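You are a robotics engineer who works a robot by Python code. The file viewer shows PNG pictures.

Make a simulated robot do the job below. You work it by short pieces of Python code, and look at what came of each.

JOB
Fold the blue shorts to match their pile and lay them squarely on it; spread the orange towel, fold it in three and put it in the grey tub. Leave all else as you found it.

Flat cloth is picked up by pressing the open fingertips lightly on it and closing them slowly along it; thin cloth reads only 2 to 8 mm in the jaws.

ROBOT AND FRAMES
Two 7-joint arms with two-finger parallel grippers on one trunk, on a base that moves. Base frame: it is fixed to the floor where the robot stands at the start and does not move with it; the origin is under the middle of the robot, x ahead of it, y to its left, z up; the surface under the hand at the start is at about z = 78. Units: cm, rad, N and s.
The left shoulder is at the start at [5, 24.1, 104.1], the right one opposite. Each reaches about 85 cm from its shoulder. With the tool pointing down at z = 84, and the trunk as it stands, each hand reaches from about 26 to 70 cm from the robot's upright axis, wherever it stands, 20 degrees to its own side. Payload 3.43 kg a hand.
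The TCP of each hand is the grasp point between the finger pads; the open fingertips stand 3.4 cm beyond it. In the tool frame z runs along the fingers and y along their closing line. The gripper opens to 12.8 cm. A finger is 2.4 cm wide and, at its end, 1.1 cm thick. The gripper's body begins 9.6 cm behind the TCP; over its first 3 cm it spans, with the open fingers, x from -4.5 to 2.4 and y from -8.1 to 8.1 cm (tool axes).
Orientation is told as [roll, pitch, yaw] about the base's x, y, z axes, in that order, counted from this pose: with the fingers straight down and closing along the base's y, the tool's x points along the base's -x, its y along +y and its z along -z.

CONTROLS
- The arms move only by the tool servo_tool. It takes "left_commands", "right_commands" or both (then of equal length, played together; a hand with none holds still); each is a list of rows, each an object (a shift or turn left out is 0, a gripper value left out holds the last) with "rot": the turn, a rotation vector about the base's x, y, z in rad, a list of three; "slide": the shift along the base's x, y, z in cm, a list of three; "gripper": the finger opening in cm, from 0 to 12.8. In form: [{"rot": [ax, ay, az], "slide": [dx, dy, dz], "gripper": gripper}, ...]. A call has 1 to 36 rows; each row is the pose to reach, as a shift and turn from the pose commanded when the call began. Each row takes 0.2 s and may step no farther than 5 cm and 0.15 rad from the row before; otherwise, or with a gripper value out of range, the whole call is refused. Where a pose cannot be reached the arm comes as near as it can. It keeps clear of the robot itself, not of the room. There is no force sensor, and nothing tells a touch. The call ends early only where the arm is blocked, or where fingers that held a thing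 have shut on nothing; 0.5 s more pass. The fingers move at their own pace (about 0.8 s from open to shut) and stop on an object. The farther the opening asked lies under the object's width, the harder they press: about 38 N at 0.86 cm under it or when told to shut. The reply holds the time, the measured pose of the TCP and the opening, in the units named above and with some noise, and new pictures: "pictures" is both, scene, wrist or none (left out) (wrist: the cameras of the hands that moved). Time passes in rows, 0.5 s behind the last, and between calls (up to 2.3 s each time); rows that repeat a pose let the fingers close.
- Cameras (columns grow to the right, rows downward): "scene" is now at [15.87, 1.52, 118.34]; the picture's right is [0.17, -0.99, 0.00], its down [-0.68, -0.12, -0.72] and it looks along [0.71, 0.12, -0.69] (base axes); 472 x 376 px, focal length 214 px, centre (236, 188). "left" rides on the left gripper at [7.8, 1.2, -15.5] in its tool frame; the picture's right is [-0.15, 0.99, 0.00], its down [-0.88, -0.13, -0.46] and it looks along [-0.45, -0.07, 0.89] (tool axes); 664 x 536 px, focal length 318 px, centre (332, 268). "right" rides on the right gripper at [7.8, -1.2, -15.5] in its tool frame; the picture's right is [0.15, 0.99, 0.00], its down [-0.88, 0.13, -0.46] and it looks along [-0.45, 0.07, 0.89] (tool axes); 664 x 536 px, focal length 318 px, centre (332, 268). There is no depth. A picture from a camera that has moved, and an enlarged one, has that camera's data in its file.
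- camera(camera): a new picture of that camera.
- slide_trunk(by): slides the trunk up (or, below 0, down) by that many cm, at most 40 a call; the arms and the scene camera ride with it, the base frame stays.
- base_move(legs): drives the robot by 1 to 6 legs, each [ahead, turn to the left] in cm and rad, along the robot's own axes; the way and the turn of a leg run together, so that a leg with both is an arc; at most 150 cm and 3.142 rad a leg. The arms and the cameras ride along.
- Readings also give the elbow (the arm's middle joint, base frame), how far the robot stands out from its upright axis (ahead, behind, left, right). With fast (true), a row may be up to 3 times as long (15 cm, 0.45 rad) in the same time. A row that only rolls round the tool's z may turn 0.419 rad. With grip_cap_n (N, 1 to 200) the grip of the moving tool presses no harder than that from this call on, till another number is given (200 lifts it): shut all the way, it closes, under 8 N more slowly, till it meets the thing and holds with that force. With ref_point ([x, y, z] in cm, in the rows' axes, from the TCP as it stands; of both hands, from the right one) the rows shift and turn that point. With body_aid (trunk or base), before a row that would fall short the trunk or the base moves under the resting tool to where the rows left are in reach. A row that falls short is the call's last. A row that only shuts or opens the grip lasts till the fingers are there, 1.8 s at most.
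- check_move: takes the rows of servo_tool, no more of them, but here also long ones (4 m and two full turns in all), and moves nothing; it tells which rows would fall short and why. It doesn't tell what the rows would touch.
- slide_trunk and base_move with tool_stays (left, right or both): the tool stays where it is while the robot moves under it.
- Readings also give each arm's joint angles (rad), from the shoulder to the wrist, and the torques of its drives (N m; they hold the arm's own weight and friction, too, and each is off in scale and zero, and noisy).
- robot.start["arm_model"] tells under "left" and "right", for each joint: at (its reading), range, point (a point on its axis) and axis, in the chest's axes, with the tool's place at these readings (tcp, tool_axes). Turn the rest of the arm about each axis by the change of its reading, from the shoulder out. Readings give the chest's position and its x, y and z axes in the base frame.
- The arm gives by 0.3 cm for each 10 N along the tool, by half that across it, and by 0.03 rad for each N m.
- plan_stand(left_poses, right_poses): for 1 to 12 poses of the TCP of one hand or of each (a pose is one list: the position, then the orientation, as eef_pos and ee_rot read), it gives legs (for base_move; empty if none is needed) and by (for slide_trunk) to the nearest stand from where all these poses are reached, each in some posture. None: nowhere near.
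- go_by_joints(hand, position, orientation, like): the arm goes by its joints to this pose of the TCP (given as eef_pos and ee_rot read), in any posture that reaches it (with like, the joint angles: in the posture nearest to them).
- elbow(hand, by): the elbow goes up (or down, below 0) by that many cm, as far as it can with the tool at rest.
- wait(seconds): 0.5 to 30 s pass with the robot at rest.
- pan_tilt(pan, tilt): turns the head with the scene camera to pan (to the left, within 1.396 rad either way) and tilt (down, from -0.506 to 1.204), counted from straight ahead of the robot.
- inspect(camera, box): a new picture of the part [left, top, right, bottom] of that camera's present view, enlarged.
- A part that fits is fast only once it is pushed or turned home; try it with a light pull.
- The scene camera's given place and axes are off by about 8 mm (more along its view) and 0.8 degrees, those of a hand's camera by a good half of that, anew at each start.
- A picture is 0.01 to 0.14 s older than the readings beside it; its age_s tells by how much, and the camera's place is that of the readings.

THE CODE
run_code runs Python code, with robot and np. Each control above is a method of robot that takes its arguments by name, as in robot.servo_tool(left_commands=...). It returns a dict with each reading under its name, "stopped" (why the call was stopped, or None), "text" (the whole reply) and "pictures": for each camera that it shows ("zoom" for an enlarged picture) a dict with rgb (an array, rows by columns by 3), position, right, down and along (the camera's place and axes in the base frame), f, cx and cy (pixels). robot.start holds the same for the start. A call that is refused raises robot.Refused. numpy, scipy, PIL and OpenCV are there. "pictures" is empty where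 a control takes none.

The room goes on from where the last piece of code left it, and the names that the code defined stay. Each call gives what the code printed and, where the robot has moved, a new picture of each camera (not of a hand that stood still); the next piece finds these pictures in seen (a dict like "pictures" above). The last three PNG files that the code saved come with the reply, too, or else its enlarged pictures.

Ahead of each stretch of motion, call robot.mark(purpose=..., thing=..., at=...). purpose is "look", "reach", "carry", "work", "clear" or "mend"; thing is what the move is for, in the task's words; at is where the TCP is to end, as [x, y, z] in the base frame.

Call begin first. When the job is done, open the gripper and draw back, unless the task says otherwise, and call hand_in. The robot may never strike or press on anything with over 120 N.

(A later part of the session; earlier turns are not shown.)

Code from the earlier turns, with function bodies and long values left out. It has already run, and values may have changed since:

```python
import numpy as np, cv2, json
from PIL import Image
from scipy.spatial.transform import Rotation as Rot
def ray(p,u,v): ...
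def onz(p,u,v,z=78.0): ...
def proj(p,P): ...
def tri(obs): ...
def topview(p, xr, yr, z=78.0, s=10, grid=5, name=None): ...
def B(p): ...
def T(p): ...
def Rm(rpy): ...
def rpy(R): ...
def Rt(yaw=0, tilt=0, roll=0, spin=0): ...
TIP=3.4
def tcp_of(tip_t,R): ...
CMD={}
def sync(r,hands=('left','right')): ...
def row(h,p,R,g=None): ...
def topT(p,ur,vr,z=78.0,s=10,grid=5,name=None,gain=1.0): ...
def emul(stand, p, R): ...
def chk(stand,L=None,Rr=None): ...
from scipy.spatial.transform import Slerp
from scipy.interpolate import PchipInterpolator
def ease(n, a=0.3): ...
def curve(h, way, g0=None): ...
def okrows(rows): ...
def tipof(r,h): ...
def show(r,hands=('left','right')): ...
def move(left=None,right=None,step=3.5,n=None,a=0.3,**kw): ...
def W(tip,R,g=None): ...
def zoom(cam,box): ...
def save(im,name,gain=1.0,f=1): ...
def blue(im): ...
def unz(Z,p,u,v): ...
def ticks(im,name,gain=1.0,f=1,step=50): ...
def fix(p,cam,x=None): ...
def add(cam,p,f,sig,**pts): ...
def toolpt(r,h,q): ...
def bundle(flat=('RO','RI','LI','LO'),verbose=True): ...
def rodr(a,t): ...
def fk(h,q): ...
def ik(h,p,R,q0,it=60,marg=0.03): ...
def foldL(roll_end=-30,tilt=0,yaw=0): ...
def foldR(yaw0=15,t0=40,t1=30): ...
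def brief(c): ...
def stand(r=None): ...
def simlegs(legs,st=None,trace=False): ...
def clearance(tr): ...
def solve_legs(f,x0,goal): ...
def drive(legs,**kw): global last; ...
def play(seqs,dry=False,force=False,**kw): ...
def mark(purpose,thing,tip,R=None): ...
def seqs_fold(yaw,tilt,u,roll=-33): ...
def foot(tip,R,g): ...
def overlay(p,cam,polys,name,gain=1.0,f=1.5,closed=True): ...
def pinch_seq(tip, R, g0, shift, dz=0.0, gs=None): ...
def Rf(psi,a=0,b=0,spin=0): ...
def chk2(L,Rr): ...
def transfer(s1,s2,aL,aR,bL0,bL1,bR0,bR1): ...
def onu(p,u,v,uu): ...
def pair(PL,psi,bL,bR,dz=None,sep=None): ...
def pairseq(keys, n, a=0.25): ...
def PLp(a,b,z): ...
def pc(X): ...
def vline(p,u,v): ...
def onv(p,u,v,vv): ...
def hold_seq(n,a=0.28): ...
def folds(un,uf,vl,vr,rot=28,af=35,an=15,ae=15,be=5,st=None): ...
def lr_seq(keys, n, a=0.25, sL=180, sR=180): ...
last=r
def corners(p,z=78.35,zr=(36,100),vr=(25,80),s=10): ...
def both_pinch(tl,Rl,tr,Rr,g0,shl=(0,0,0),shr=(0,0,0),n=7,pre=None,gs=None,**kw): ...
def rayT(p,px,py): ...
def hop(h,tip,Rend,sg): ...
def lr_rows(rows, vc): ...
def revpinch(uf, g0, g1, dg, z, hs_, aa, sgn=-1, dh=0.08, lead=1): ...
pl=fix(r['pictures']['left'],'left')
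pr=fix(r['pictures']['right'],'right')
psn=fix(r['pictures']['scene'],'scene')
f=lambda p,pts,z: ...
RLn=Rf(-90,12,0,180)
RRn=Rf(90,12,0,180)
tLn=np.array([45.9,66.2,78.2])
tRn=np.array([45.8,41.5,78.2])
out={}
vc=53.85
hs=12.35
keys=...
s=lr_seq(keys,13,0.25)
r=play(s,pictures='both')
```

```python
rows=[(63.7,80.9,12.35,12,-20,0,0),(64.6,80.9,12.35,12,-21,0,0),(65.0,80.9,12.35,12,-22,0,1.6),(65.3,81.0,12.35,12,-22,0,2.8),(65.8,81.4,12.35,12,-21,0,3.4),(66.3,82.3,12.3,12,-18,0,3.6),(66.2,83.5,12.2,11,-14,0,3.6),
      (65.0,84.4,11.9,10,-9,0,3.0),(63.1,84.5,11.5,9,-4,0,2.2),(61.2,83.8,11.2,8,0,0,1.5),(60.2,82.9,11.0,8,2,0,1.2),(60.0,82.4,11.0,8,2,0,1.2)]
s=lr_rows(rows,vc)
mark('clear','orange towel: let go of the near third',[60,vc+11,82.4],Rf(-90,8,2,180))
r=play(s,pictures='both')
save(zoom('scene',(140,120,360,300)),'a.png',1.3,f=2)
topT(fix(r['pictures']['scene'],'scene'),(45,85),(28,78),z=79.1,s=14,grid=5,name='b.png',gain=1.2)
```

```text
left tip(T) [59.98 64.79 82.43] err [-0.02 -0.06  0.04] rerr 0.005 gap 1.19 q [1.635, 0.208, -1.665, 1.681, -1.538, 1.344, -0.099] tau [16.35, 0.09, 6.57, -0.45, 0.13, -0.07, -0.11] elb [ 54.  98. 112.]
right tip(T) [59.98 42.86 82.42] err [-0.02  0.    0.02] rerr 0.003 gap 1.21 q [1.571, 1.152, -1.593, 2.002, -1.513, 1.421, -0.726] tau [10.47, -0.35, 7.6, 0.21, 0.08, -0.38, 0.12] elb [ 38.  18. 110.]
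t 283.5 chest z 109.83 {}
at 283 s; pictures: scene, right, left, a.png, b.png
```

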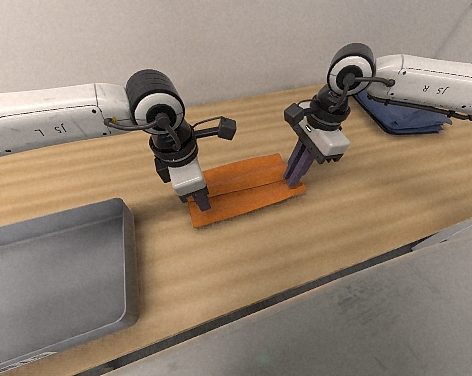

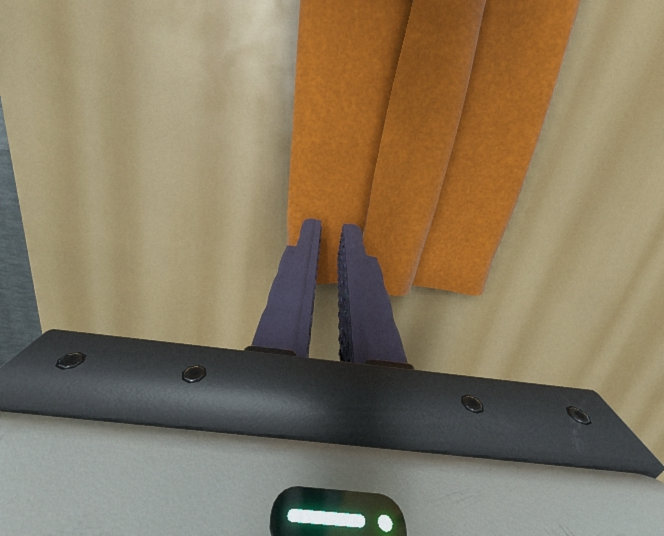

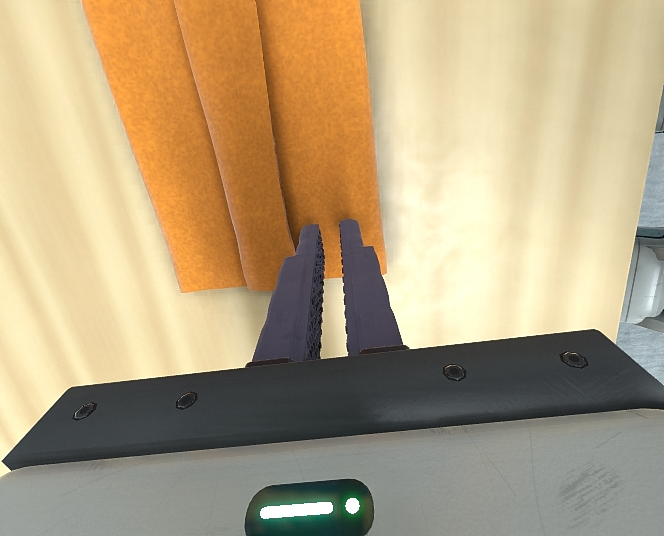

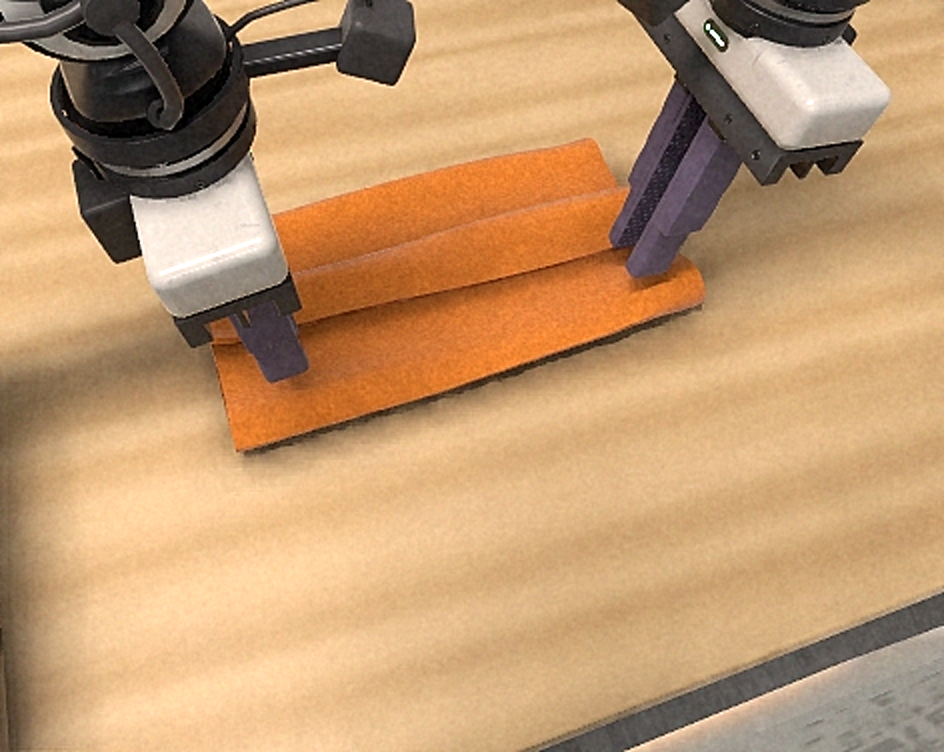

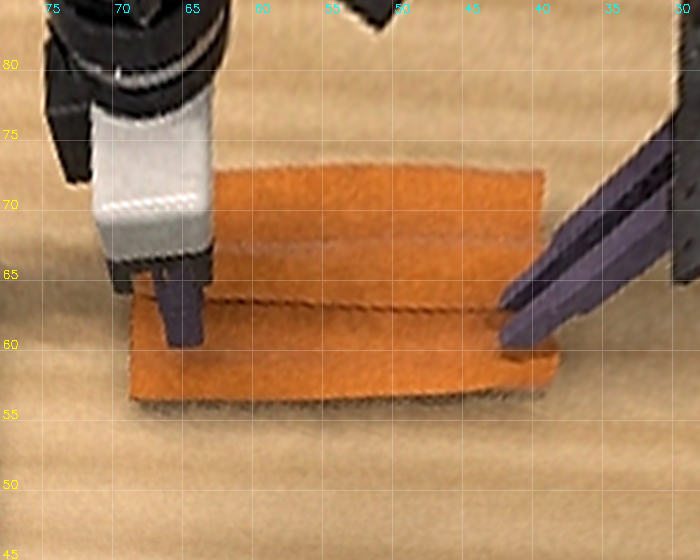

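```python
rows=revpinch(59.4,1.2,9.6,0.7,78.8,11,8,sgn=1,dh=0.14)
rows=[(60.0,z_,11,8,b_,0,1.2) for z_,b_ in ((81.8,2.3),(80.4,2.8),(79.3,3.3),(78.87,3.5))]+rows
s=lr_rows(rows,vc)
mark('work','orange towel: smooth the hem of the near third flat',[64.2,vc+11,78.87],Rf(-90,8,0,180))
r=play(s,pictures='both')
save(zoom('scene',(160,130,330,260)),'a.png',1.3,f=2)
topT(fix(r['pictures']['scene'],'scene'),(45,85),(28,78),z=79.1,s=14,grid=5,name='b.png',gain=1.2)
```

```text
left tip(T) [63.99 64.77 79.12] err [-0.2  -0.07  0.25] rerr 0.003 gap 9.59 q [1.56, 0.168, -1.686, 1.475, -1.539, 1.316, -0.271] tau [15.83, 0.43, 4.25, -0.47, -0.96, -0.32, -0.06] elb [ 54.  97. 109.]
right tip(T) [64.06 42.86 79.13] err [-0.12  0.01  0.26] rerr 0.005 gap 9.54 q [1.497, 1.03, -1.604, 1.791, -1.532, 1.382, -0.822] tau [11.01, -0.49, 6.47, -0.55, -0.3, -0.7, 0.03] elb [ 41.  20. 108.]
t 287.7 chest z 109.84 {}
at 288 s; pictures: scene, right, left, a.png, b.png
```

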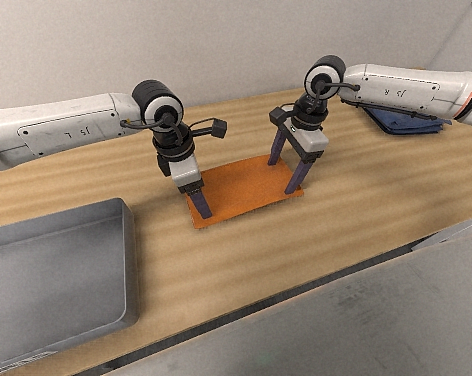

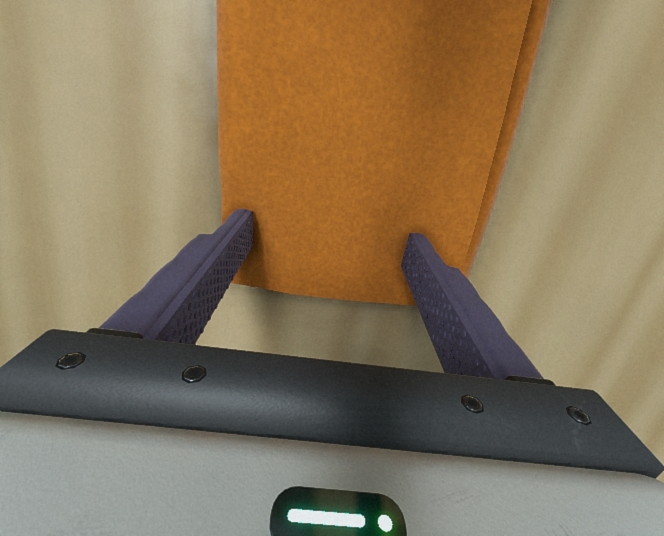

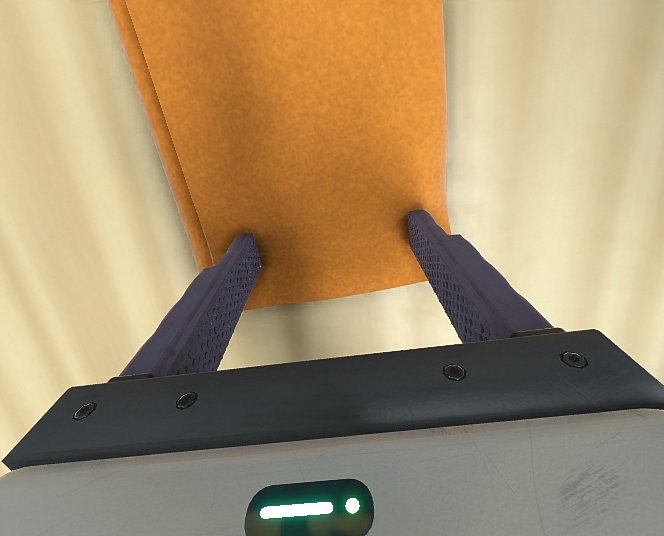

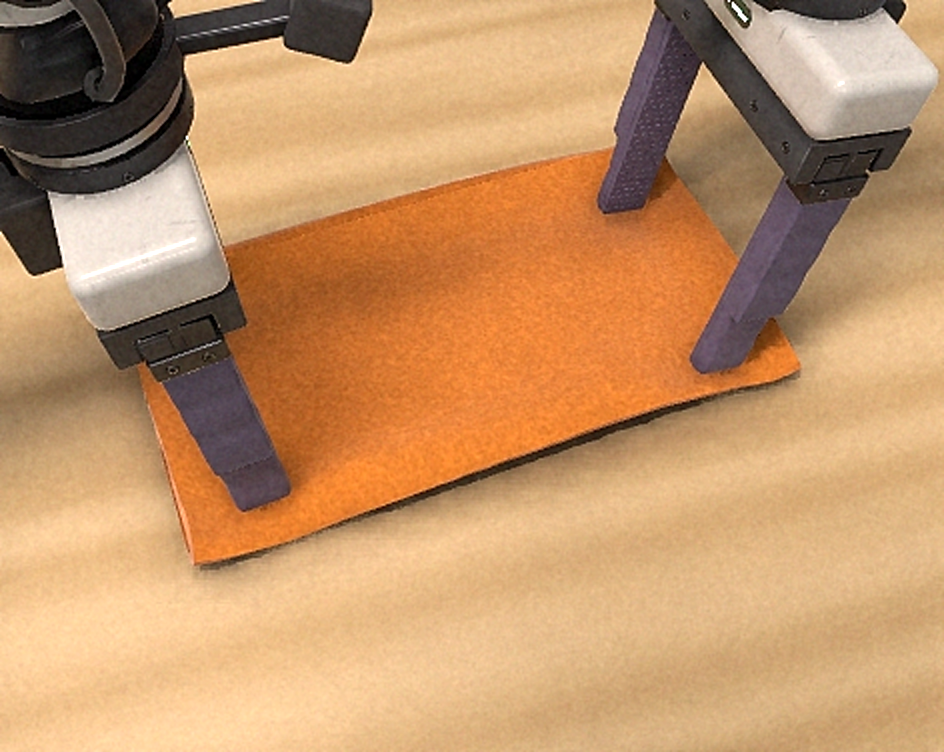

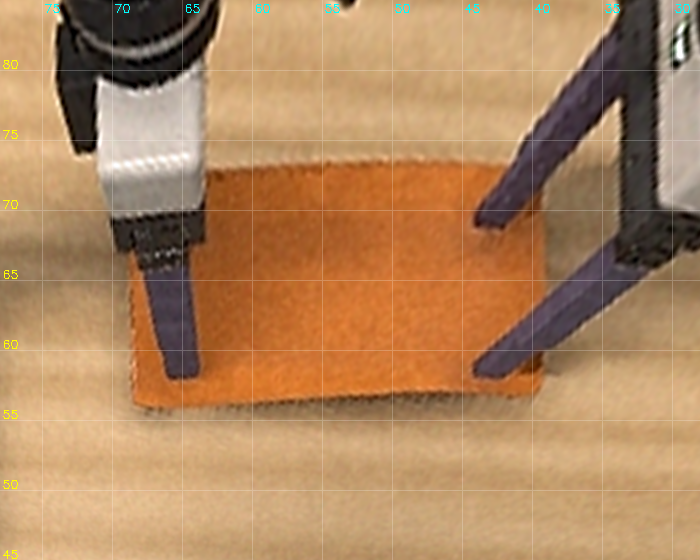

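```python
psn=fix(r['pictures']['scene'],'scene'); pl=fix(r['pictures']['left'],'left'); pr=fix(r['pictures']['right'],'right')
f=lambda p,pts,z:[np.round(T(onz(p,x,y,z)),1).tolist()[:2] for x,y in pts]
print('L crease1',f(pl,((197,268),(155,140),(108,5)),78.6),'hem',f(pl,((214,265),(170,135),(127,5)),79.1),'crease2',f(pl,((451,232),(445,130),(443,5)),78.7),'side',f(pl,((250,309),(420,283)),79))
print('R crease1',f(pr,((468,272),(512,140),(550,5)),78.6),'hem',f(pr,((462,268),(497,140),(531,5)),79.1),'crease2',f(pr,((222,228),(218,130),(218,5)),78.7),'side',f(pr,((238,284),(410,304)),79))
robot.mark(purpose='look',thing='grey tub',at=[round(float(a),1) for a in CMD['left'][0]])
r2=robot.pan_tilt(pan=0.3,tilt=0.95)
psn2=fix(r2['pictures']['scene'],'scene')
topT(psn2,(30,85),(30,130),z=85.5,s=9,grid=5,name='a.png',gain=1.2)
topT(psn2,(30,85),(30,130),z=78.3,s=9,grid=5,name='b.png',gain=1.2)
```

```text
L crease1 [[73.3, 65.6], [73.5, 57.5], [73.8, 50.8]] hem [[71.8, 65.4], [72.3, 57.4], [72.6, 51.2]] crease2 [[56.5, 65.4], [56.7, 59.4], [56.7, 53.5]] side [[70.3, 68.8], [58.7, 68.4]]
R crease1 [[73.6, 41.9], [73.8, 50.2], [73.6, 56.7]] hem [[72.9, 42.3], [72.7, 50.0], [72.4, 56.4]] crease2 [[57.4, 42.7], [57.0, 48.3], [56.9, 54.1]] side [[58.7, 39.2], [70.1, 39.3]]
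at 289 s; pictures: scene, a.png, b.png
```

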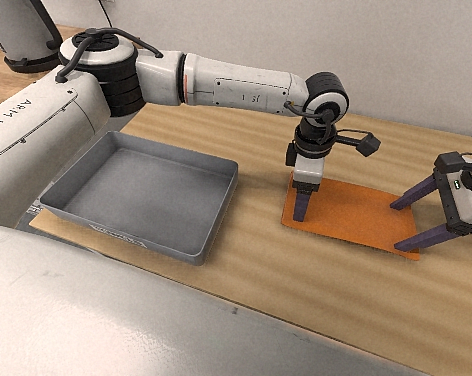

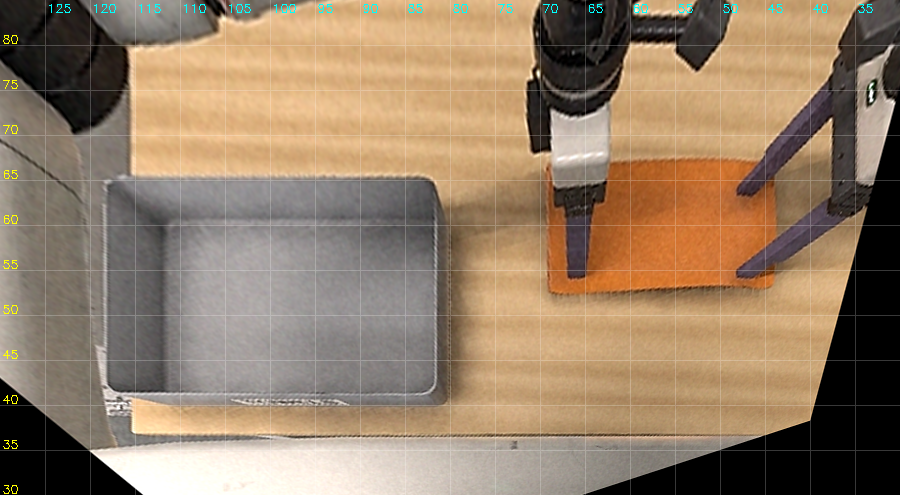

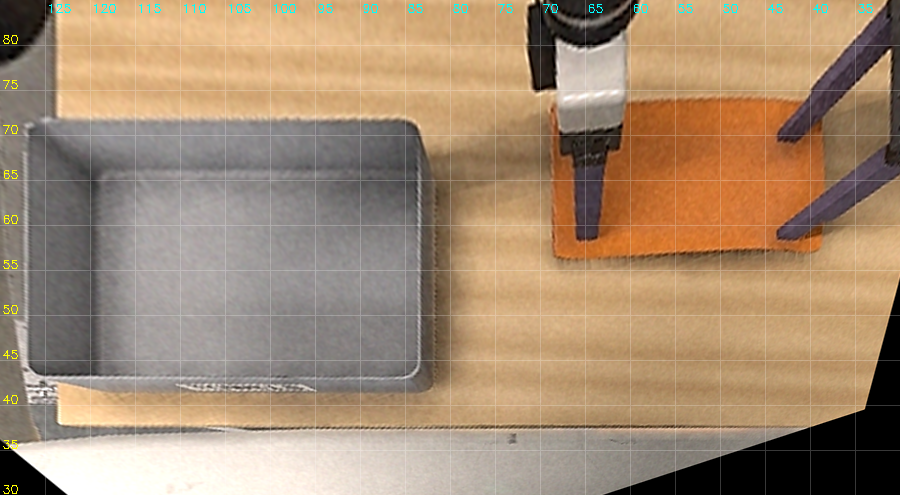

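```python
print(stand())
st0=stand()
def carry_chk(st,aL,aR,vt=99.5,ut=53.6,hs_=9.5,rot=0):
    RL=Rf(-90,aL,0,180); RR=Rf(90,aR,0,180)
    L=[(None,[65,54+hs_,79],RL),(None,[63,56+hs_,93],RL),(st,[57,80+hs_,93],RL),(st,[ut,vt+hs_,92],RL),(st,[ut,vt+hs_,79.3],RL)]
    Rr=[(None,[65,54-hs_,79],RR),(None,[63,56-hs_,93],RR),(st,[57,80-hs_,93],RR),(st,[ut,vt-hs_,92],RR),(st,[ut,vt-hs_,79.3],RR)]
    return brief(chk2(L,Rr))
for aL,aR in ((12,12),(10,20),(8,25),(8,30),(8,35)):
    print('no turn',aL,aR,carry_chk(None,aL,aR))
```

```text
[18.23954853 69.24859399 -0.11459156]
no turn 12 12 OK
no turn 10 20 OK
no turn 8 25 OK
no turn 8 30 OK
no turn 8 35 OK
at 289 s; pictures: scene
```

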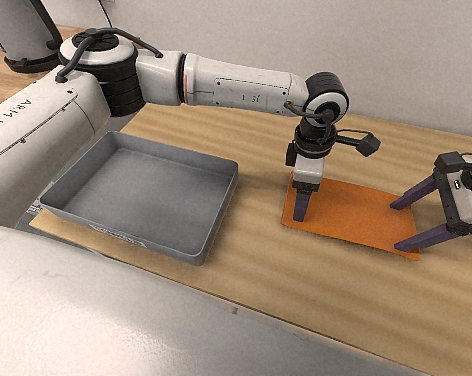

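```python
print([np.round(T(onz(psn2,x,y,0)),0).tolist() for x,y in ((30,72),(58,62),(8,62))])
save(zoom('scene',(0,0,160,128)),'a.png',1.2,f=1.5)
for vt,aL,aR in ((100,12,12),(101,12,12),(103,12,12),(100,12,16),(103,12,16)):
    print(vt,aL,aR,carry_chk(None,aL,aR,vt=vt))
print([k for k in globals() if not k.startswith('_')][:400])
```

```text
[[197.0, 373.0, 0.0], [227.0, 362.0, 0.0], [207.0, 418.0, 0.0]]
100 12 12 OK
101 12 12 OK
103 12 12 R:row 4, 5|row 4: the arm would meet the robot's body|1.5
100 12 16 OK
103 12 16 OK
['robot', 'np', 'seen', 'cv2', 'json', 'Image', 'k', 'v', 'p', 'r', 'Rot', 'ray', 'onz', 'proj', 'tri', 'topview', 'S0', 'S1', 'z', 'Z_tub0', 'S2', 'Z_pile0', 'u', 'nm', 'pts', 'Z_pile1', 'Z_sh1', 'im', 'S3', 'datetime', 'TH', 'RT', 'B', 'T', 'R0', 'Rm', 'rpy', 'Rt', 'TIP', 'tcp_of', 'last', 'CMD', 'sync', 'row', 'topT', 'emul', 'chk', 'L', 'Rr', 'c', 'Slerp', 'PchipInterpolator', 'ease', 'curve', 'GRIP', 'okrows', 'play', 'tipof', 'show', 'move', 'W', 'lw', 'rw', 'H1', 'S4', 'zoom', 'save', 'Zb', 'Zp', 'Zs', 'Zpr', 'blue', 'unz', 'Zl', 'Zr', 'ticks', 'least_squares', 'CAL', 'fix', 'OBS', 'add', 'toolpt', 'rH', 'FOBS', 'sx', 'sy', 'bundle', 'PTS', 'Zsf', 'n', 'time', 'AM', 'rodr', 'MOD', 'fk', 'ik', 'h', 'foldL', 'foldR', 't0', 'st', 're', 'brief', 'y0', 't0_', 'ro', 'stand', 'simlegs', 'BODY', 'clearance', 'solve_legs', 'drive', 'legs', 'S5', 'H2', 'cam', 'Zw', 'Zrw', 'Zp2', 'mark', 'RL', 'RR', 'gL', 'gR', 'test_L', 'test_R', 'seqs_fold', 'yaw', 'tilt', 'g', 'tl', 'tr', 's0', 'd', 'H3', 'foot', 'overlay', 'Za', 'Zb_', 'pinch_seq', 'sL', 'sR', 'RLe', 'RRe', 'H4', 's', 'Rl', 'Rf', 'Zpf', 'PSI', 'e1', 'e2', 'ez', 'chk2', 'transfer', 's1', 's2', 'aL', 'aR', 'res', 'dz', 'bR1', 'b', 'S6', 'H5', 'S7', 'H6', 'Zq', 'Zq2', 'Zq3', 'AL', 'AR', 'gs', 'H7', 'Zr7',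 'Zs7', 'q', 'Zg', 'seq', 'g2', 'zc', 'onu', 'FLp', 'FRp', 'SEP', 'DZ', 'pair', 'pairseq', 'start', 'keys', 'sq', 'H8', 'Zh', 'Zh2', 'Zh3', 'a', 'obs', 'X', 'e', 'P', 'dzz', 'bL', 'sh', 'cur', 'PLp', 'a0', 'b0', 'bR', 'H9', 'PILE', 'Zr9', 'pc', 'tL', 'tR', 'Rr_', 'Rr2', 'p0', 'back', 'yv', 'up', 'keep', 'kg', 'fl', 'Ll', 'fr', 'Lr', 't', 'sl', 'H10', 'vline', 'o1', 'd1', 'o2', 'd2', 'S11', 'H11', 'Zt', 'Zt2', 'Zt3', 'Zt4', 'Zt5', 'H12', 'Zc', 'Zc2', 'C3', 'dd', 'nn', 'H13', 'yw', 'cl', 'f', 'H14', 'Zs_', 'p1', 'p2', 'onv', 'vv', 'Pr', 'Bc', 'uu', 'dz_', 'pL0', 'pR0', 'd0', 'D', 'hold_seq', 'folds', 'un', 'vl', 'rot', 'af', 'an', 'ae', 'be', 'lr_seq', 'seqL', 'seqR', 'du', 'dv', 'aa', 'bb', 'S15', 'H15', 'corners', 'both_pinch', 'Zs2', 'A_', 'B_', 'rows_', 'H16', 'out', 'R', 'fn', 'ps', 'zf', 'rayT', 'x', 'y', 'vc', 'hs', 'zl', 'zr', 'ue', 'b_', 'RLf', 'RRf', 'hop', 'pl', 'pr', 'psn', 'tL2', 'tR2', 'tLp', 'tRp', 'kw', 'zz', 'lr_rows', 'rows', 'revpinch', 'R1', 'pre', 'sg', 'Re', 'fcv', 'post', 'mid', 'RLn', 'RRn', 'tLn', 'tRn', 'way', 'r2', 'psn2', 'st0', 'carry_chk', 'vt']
at 289 s; pictures: scene, a.png
```

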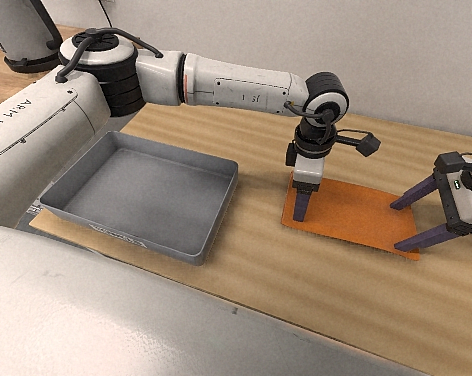

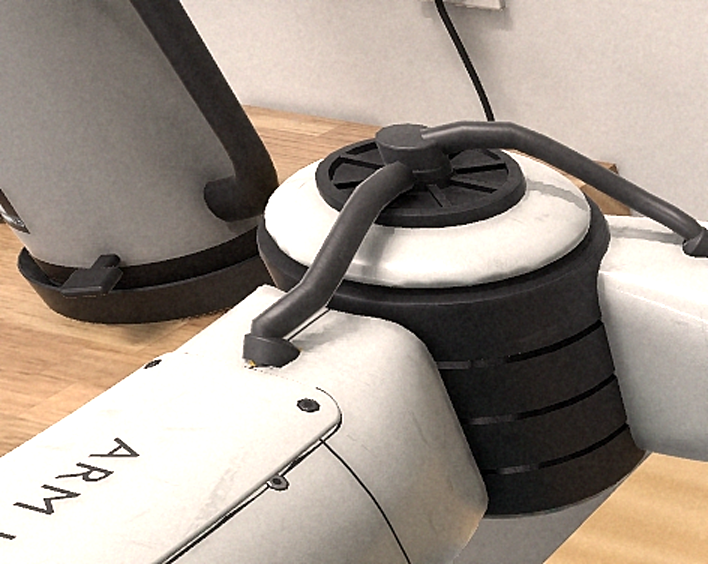

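```python
ims=[]
for nm in ('S0','S1','S2','S3','S4','S5','S6','S7','S11','S15'):
    p=globals()[nm]
    if 'scene' in p: p=p['scene']
    if 'rgb' not in p: print(nm,list(p)); continue
    print(nm,np.round(T(p['position']),0),np.round(T(p['along']),2))
    ims.append(p['rgb'])
while len(ims)%3: ims.append(np.zeros_like(ims[0]))
Image.fromarray(np.vstack([np.hstack(ims[i:i+3]) for i in range(0,len(ims),3)])).save('a.png')
```

```text
S0 [ 15.   4. 118.] [ 0.68  0.24 -0.69]
S1 [ 13.   9. 119.] [ 0.49  0.63 -0.61]
S2 [ 16.  -1. 118.] [ 0.72 -0.14 -0.68]
S3 [ 13.   2. 115.] [ 0.36  0.06 -0.93]
S4 [ 16.   4. 119.] [ 0.77  0.21 -0.6 ]
S5 [ 35.  34. 119.] [ 0.78  0.17 -0.6 ]
S6 [ 35.  34. 119.] [ 0.78  0.17 -0.6 ]
S7 [ 35.  -7. 125.] [ 0.8  -0.05 -0.6 ]
S11 [ 34.  70. 125.] [ 0.75  0.08 -0.66]
S15 [ 33.  67. 123.] [ 0.57 -0.21 -0.8 ]
at 289 s; pictures: a.png
```

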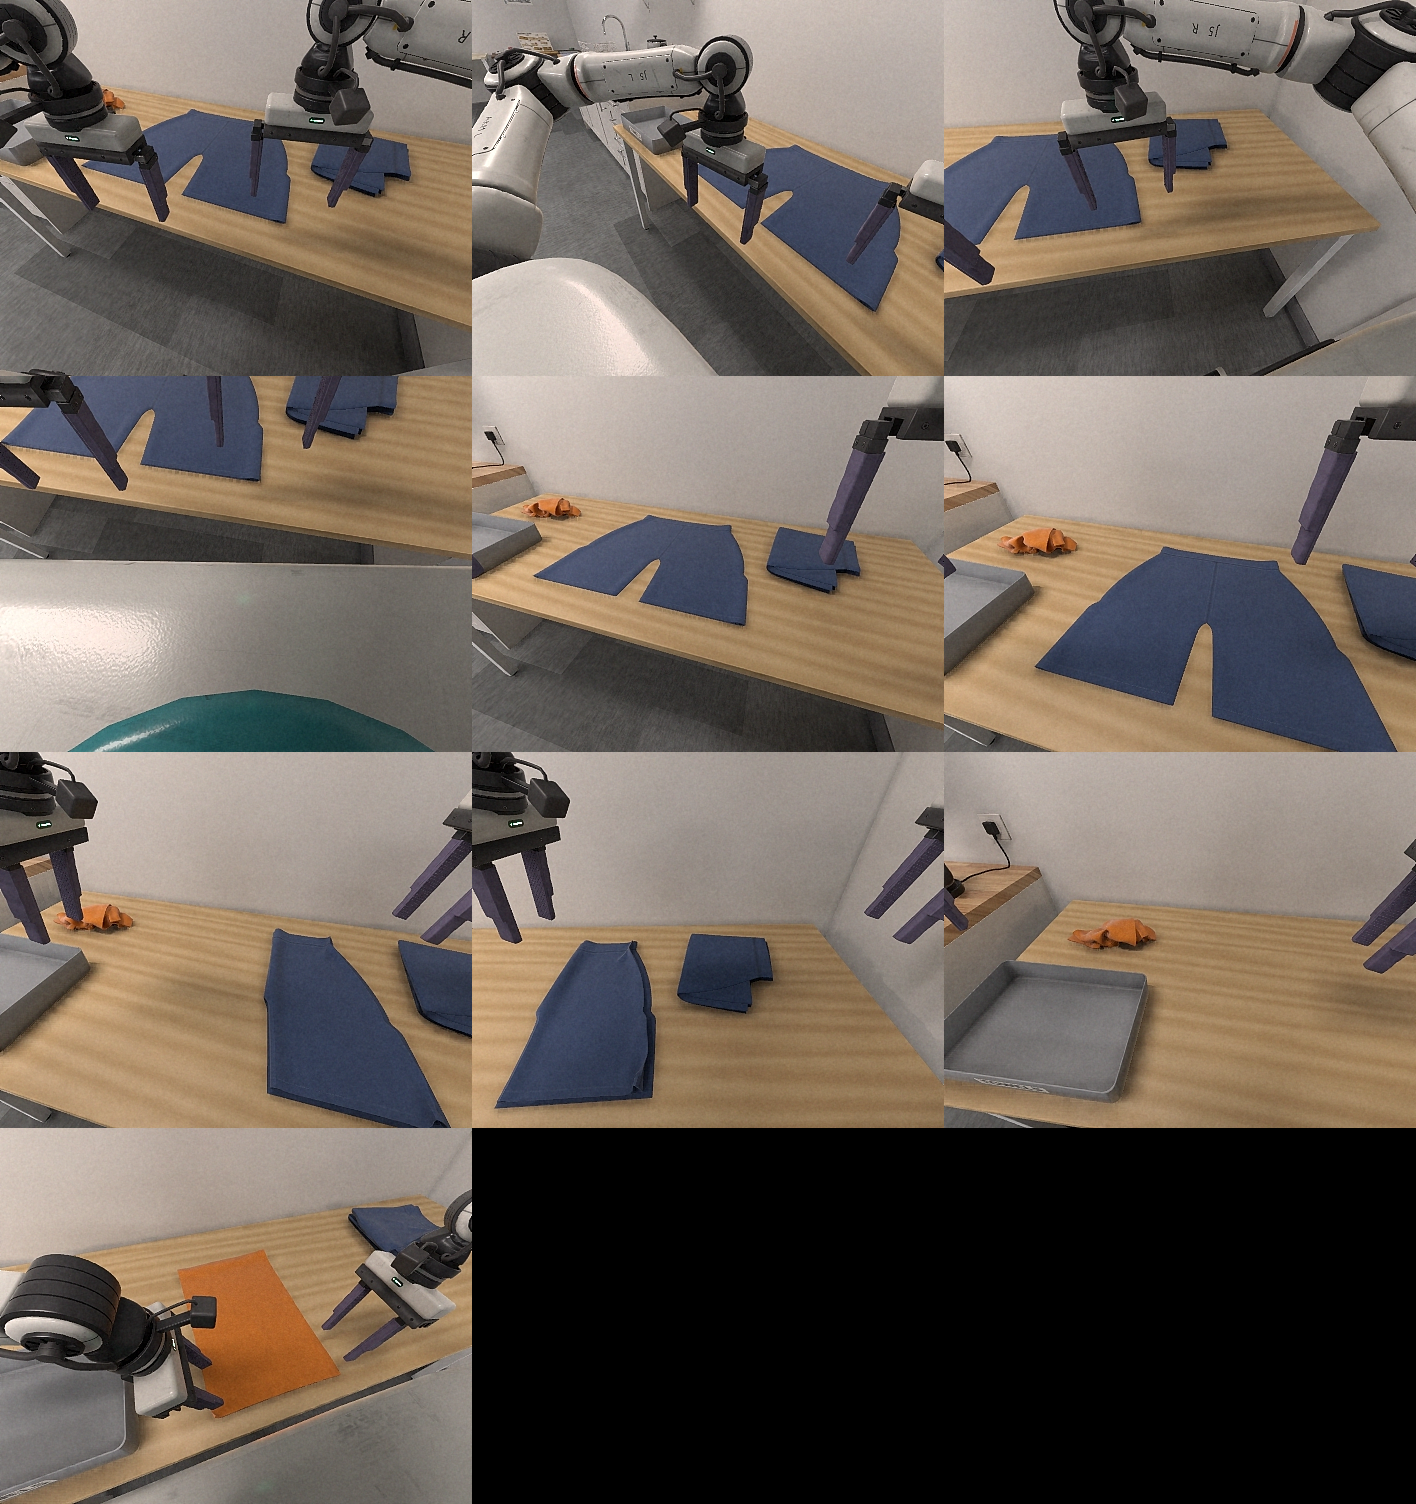

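```python
g_=lambda nm:(lambda p:fix(p['scene'] if 'scene' in p else p,'scene'))(globals()[nm])
for nm,(x,y) in (('S11',(96,116)),('S5',(52,106)),('S4',(50,94))):
    p=g_(nm); print(nm,np.round(onu(p,x,y,106.5),1))
print('kettle base',[np.round(T(onz(psn2,x,y,90)),0).tolist() for x,y in ((30,72),(58,60),(5,60))])
# elbow estimate by following the path with the arm model
cp=np.array(last['chest position']); CA=np.array(last['chest axes']).T
for h,sg in (('left',1),('right',-1)):
    q=np.array(last[h+'_joint angles']); R=Rf(-90*sg,12,0,180)
    for t in np.linspace([65,54+sg*9.5,85],[53.6,100+sg*9.5,90],12).tolist()+[[53.6,100+sg*9.5,80]]:
        q,e=ik(h,CA.T@(tcp_of(t,R)-cp),CA.T@R,q)
    _,_,P,_=fk(h,q); print(h,round(e,2),np.round([T(CA@p_+cp) for p_ in P],0).tolist())
```

```text
S11 [106.5 132.3  91.7]
S5 [106.5 130.8  92.1]
S4 [106.5 133.2  89.6]
kettle base [[77.0, 154.0, 90.0], [86.0, 152.0, 90.0], [80.0, 168.0, 90.0]]
left 0.0 [[23.0, 87.0, 110.0], [23.0, 94.0, 110.0], [23.0, 103.0, 110.0], [25.0, 125.0, 110.0], [35.0, 123.0, 109.0], [54.0, 115.0, 106.0], [54.0, 114.0, 101.0]]
right 0.0 [[23.0, 52.0, 110.0], [23.0, 45.0, 110.0], [32.0, 48.0, 110.0], [53.0, 55.0, 109.0], [54.0, 65.0, 108.0], [54.0, 85.0, 106.0], [54.0, 86.0, 101.0]]
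at 289 s; pictures: none, as the robot has not moved
```

```python
RLp=Rf(-90,14,0,180); RRp=Rf(90,14,0,180)
tLk=np.array([64.45,63.5,78.9]); tRk=np.array([65.1,44.4,78.9])
out={}
for h,t,R in (('left',tLk,RLp),('right',tRk,RRp)):
    p0,R0_=CMD[h]; t0=T(p0+R0_[:,2]*TIP)
    first=[(p0+[0,0,1.3],R0_,9.6),(tcp_of(t0+(t-t0)*0.2+[0,0,2.4],Slerp([0,1],Rot.from_matrix([R0_,R]))(0.25).as_matrix()),Slerp([0,1],Rot.from_matrix([R0_,R]))(0.25).as_matrix(),11.0)]
    for k_,dz_,g in ((0.55,2.8,12.3),(0.88,2.4,12.3),(1,1.4,12.3),(1,0.5,12.3),(1,0,12.3)):
        Rk=Slerp([0,1],Rot.from_matrix([R0_,R]))(k_).as_matrix(); first.append((tcp_of(t0+(t-t0)*k_+[0,0,dz_],Rk),Rk,g))
    out[h]=first+pinch_seq(t,R,12.3,(0,0,0),gs=[g for g in np.arange(12.3-0.65,2.2,-0.65)]+[1.8,0])
print(len(out['left']),[okrows([row(h,p,R) for p,R,g in out[h]]) for h in out])
mark('reach','orange towel, folded: grip all layers near both ends',tLk,RLp)
r=play(out,pictures='both')
save(zoom('scene',(260,150,450,290)),'a.png',1.3,f=2)
```

```text
24 [True, True]
left tip(T) [64.43 63.37 79.23] err [-0.04 -0.12  0.33] rerr 0.007 gap 1.67 q [1.52, 0.206, -1.651, 1.485, -1.543, 1.241, -0.3] tau [15.65, 0.59, 3.79, -0.02, -0.42, 0.56, -0.1] elb [ 54.  98. 108.]
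right tip(T) [65.22 44.54 79.35] err [0.09 0.14 0.45] rerr 0.009 gap 1.93 q [1.475, 1.021, -1.585, 1.73, -1.45, 1.319, -0.894] tau [9.03, 1.33, 5.1, -0.55, -0.11, 0.42, 0.08] elb [ 41.  20. 108.]
t 298.6 chest z 109.99 {}
at 299 s; pictures: scene, right, left, a.png
```

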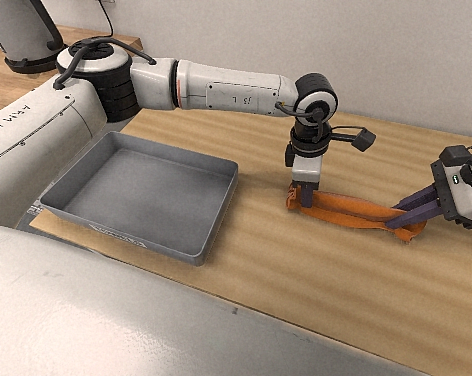

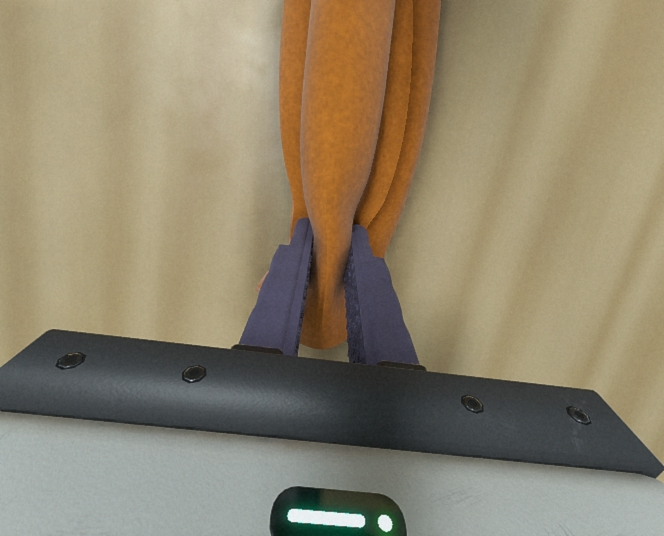

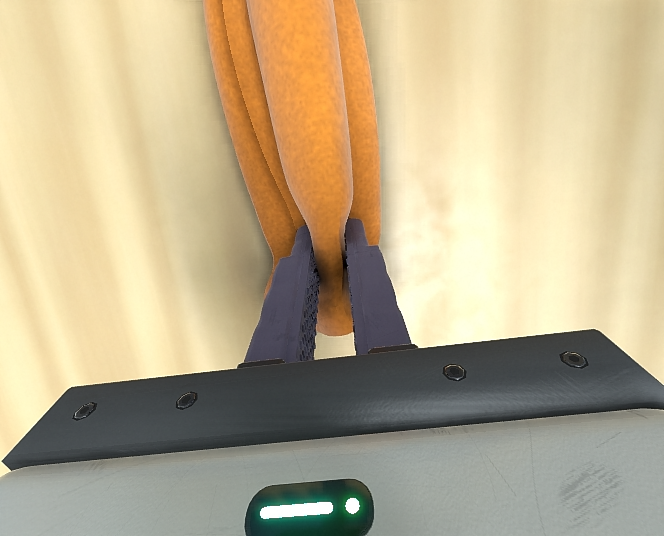

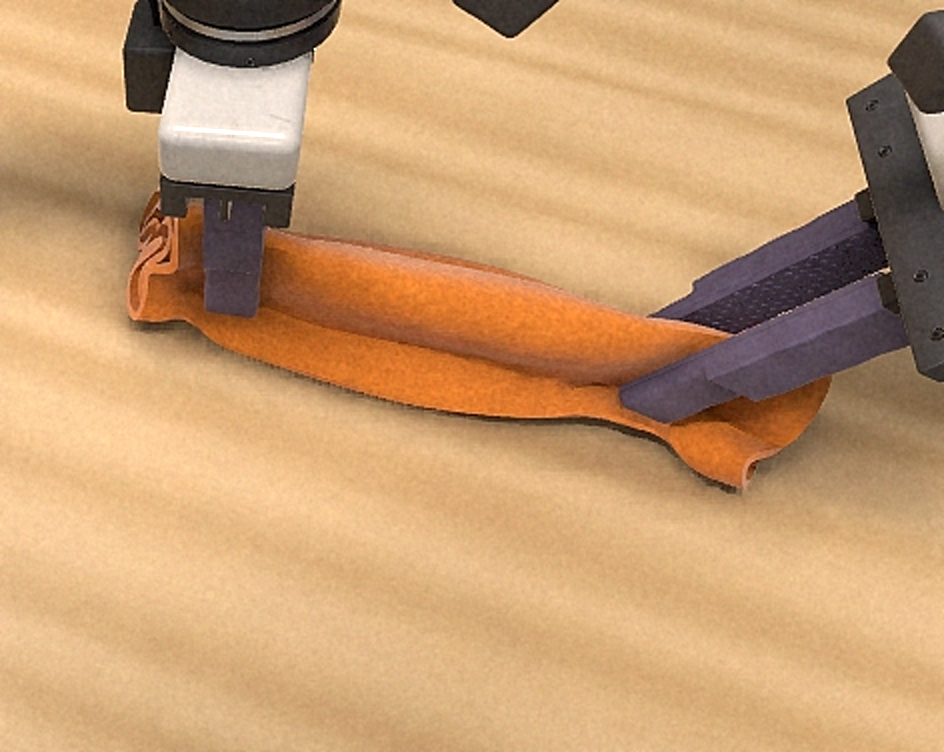

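```python
cen=np.array([[64.78,53.95,78.9],[64.5,54.4,84.0],[63.0,59.0,90.3],[59.5,70,92.8],[55.0,88,92.8],[53.2,97.8,91.2],[53.0,100.0,87.5]])
d=np.linalg.norm(np.diff(cen,axis=0),axis=1); sk=np.concatenate([[0],np.cumsum(d)]); sk/=sk[-1]
fc=PchipInterpolator(sk,cen)
seq={'left':[],'right':[]}
for t in ease(24,0.28):
    c=fc(t); du=0.33*(1-t)+0.12*t
    seq['left'].append((tcp_of(c+[-du,9.55,0],RLp),RLp,None)); seq['right'].append((tcp_of(c+[du,-9.55,0],RRp),RRp,None))
print([okrows([row(h,p,R) for p,R,g in seq[h]]) for h in seq])
mark('carry','orange towel, folded, to the grey tub',[52.9,109.55,87.5],RLp)
r=play(seq,pictures='both')
save(zoom('scene',(30,110,260,290)),'a.png',1.3,f=2)
```

```text
[True, True]
left tip(T) [ 52.81 109.55  87.49] err [-0.07  0.02 -0.02] rerr 0.006 gap 1.66 q [1.552, 1.604, -1.431, 1.955, -1.292, 1.593, -1.203] tau [6.56, 1.59, 5.75, -1.56, -0.97, 0.36, -0.11] elb [ 24. 125. 110.]
right tip(T) [53.14 90.56 87.51] err [0.   0.1  0.01] rerr 0.005 gap 1.85 q [1.723, -0.213, -1.597, 1.419, -1.433, 1.288, 0.061] tau [13.13, 2.03, 6.36, -0.72, 0.07, 0.59, 0.09] elb [ 53.  54. 114.]
t 303.8 chest z 109.96 {}
at 304 s; pictures: scene, right, left, a.png
```

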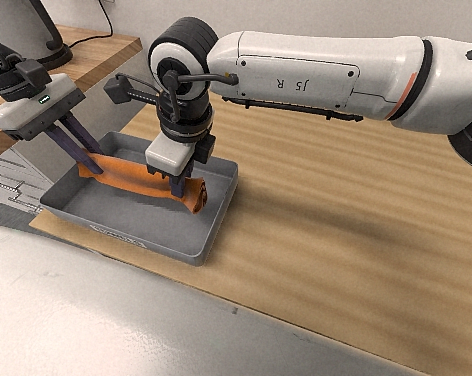

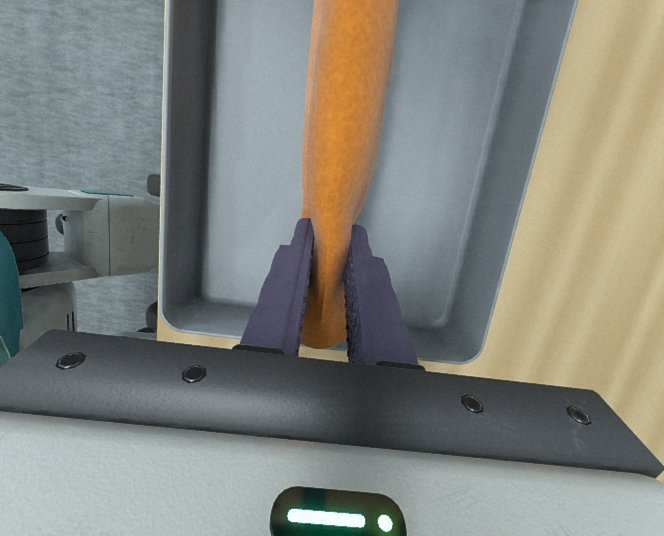

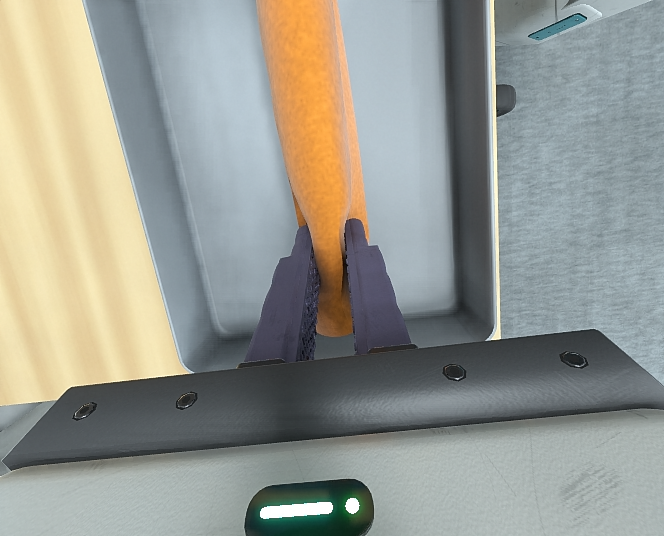

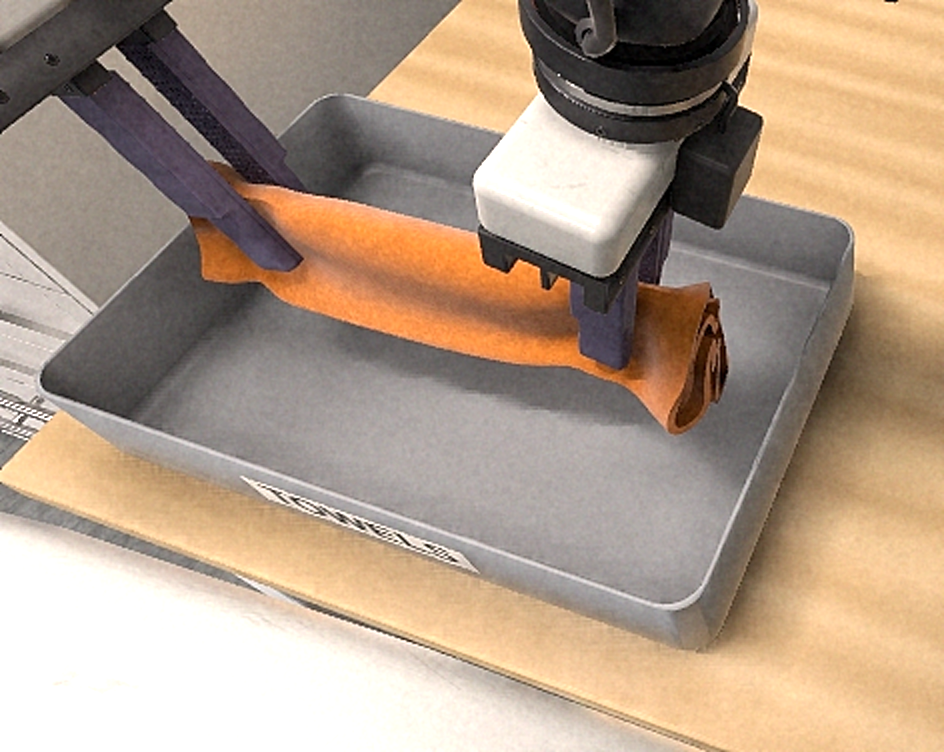

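```python
save(zoom('scene',(160,160,235,225)),'a.png',1.3,f=2)
psn=fix(r['pictures']['scene'],'scene'); pl=fix(r['pictures']['left'],'left'); pr=fix(r['pictures']['right'],'right')
f=lambda p,pts,z:[np.round(T(onz(p,x,y,z)),1).tolist()[:2] for x,y in pts]
for zz in (84.5,85.5):
    print(zz,'rim L far',f(pl,((86,5),(178,355)),zz),'near',f(pl,((490,5),(496,320)),zz),'end',f(pl,((215,370),(470,342)),zz))
    print(zz,'rim R far',f(pr,((575,5),(485,350)),zz),'near',f(pr,((167,5),(163,310)),zz),'end',f(pr,((200,335),(450,363)),zz))
    print(zz,'rim S far',f(psn,[(30+x/944*230,108.4+y/752*183.2) for x,y in ((380,100),(820,212))],zz),'near',f(psn,[(30+x/944*230,108.4+y/752*183.2) for x,y in ((70,405),(650,600))],zz))
for zz in (78.3,79.2):
    print(zz,'floor L far',f(pl,((150,40),(215,325)),zz),'end',f(pl,((235,333),(445,313)),zz),'R far',f(pr,((515,40),(447,315)),zz),'end',f(pr,((215,300),(430,327)),zz),'S far',f(psn,[(30+x/944*230,108.4+y/752*183.2) for x,y in ((390,170),(800,280))],zz))
```

```text
84.5 rim L far [[66.3, 93.1], [66.5, 117.5]] near [[41.4, 97.0], [41.6, 117.6]] end [[63.8, 119.1], [43.5, 119.1]]
84.5 rim R far [[66.4, 106.9], [66.7, 83.3]] near [[41.6, 103.0], [41.9, 83.4]] end [[44.6, 81.7], [64.2, 81.8]]
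84.5 rim S far [[66.6, 115.6], [66.4, 84.4]] near [[41.5, 116.3], [41.6, 83.9]]
85.5 rim L far [[65.6, 93.7], [65.8, 117.0]] near [[41.9, 97.4], [42.0, 117.1]] end [[63.2, 118.6], [43.9, 118.6]]
85.5 rim R far [[65.8, 106.3], [66.1, 83.7]] near [[42.1, 102.6], [42.3, 83.8]] end [[45.0, 82.3], [63.7, 82.3]]
85.5 rim S far [[65.7, 114.5], [65.5, 84.1]] near [[41.2, 115.1], [41.4, 83.6]]
78.3 floor L far [[65.7, 92.5], [66.0, 117.6]] end [[64.1, 118.7], [43.5, 119.2]] R far [[66.2, 107.5], [66.0, 83.6]] end [[43.7, 82.3], [64.6, 82.2]] S far [[65.8, 117.2], [65.7, 85.7]]
79.2 floor L far [[65.3, 93.0], [65.5, 117.3]] end [[63.8, 118.4], [43.8, 118.8]] R far [[65.8, 107.1], [65.5, 84.0]] end [[44.0, 82.6], [64.2, 82.6]] S far [[65.1, 116.3], [65.0, 85.4]]
at 304 s; pictures: a.png
```

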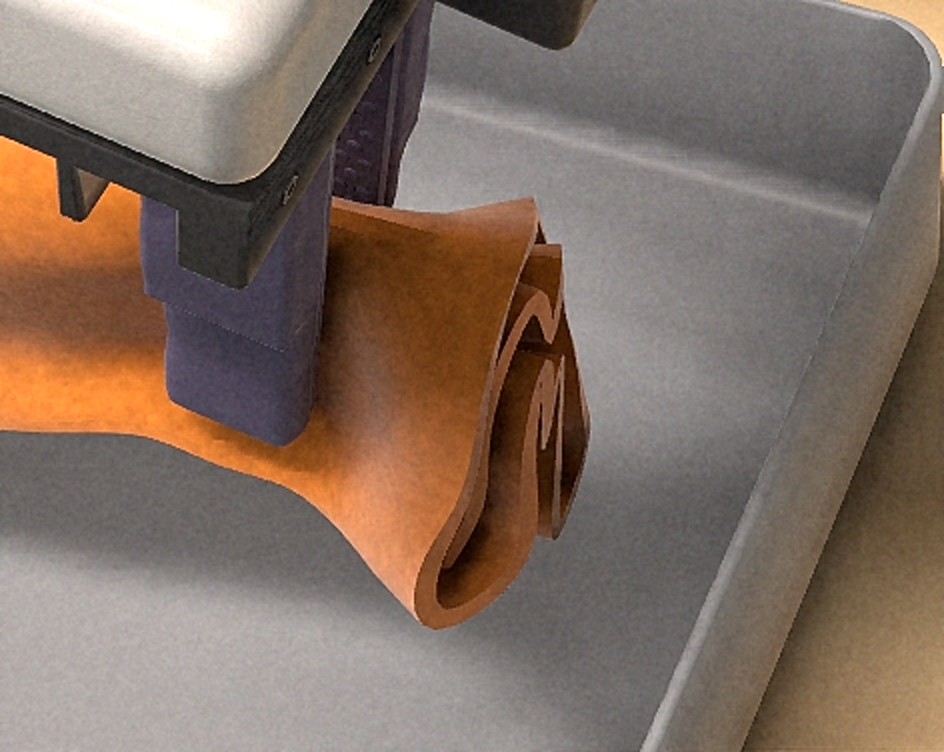

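```python
z=zoom('scene',(160,160,235,225)); zf=fix(z,'scene')
for nm,(x,y) in dict(nearbot=(435,628),farbot=(550,538),top=(532,200),farside=(590,430)).items():
    print(nm,[np.round(onv(zf,x/2,y/2,vv),1).tolist() for vv in (85.0,85.6)])
z2=zoom('scene',(30,110,260,290)); zf2=fix(z2,'scene')
for x,y in ((205,278),(255,283),(330,318),(450,352),(560,367),(610,380),(675,432)):
    print([np.round(onu(zf2,x/2,y/2,uu),1).tolist() for uu in (51.3,52.2)])
save(zoom('left',(230,0,430,340)),'b.png',1.0,f=1.2); save(zoom('right',(250,0,450,340)),'c.png',1.4,f=1.2)
```

```text
nearbot [[47.9, 85.0, 88.3], [48.7, 85.6, 86.6]]
farbot [[51.7, 85.0, 85.0], [52.7, 85.6, 83.3]]
top [[53.3, 85.0, 93.0], [54.2, 85.6, 91.6]]
farside [[53.8, 85.0, 85.6], [54.8, 85.6, 83.9]]
[[51.3, 117.8, 82.6], [52.2, 119.9, 80.7]]
[[51.3, 113.4, 83.9], [52.2, 115.4, 82.1]]
[[51.3, 109.2, 82.4], [52.2, 111.0, 80.4]]
[[51.3, 101.1, 82.7], [52.2, 102.5, 80.8]]
[[51.3, 93.7, 84.8], [52.2, 94.7, 83.0]]
[[51.3, 90.7, 85.0], [52.2, 91.6, 83.2]]
[[51.3, 87.6, 81.2], [52.2, 88.4, 79.3]]
at 304 s; pictures: b.png, c.png
```

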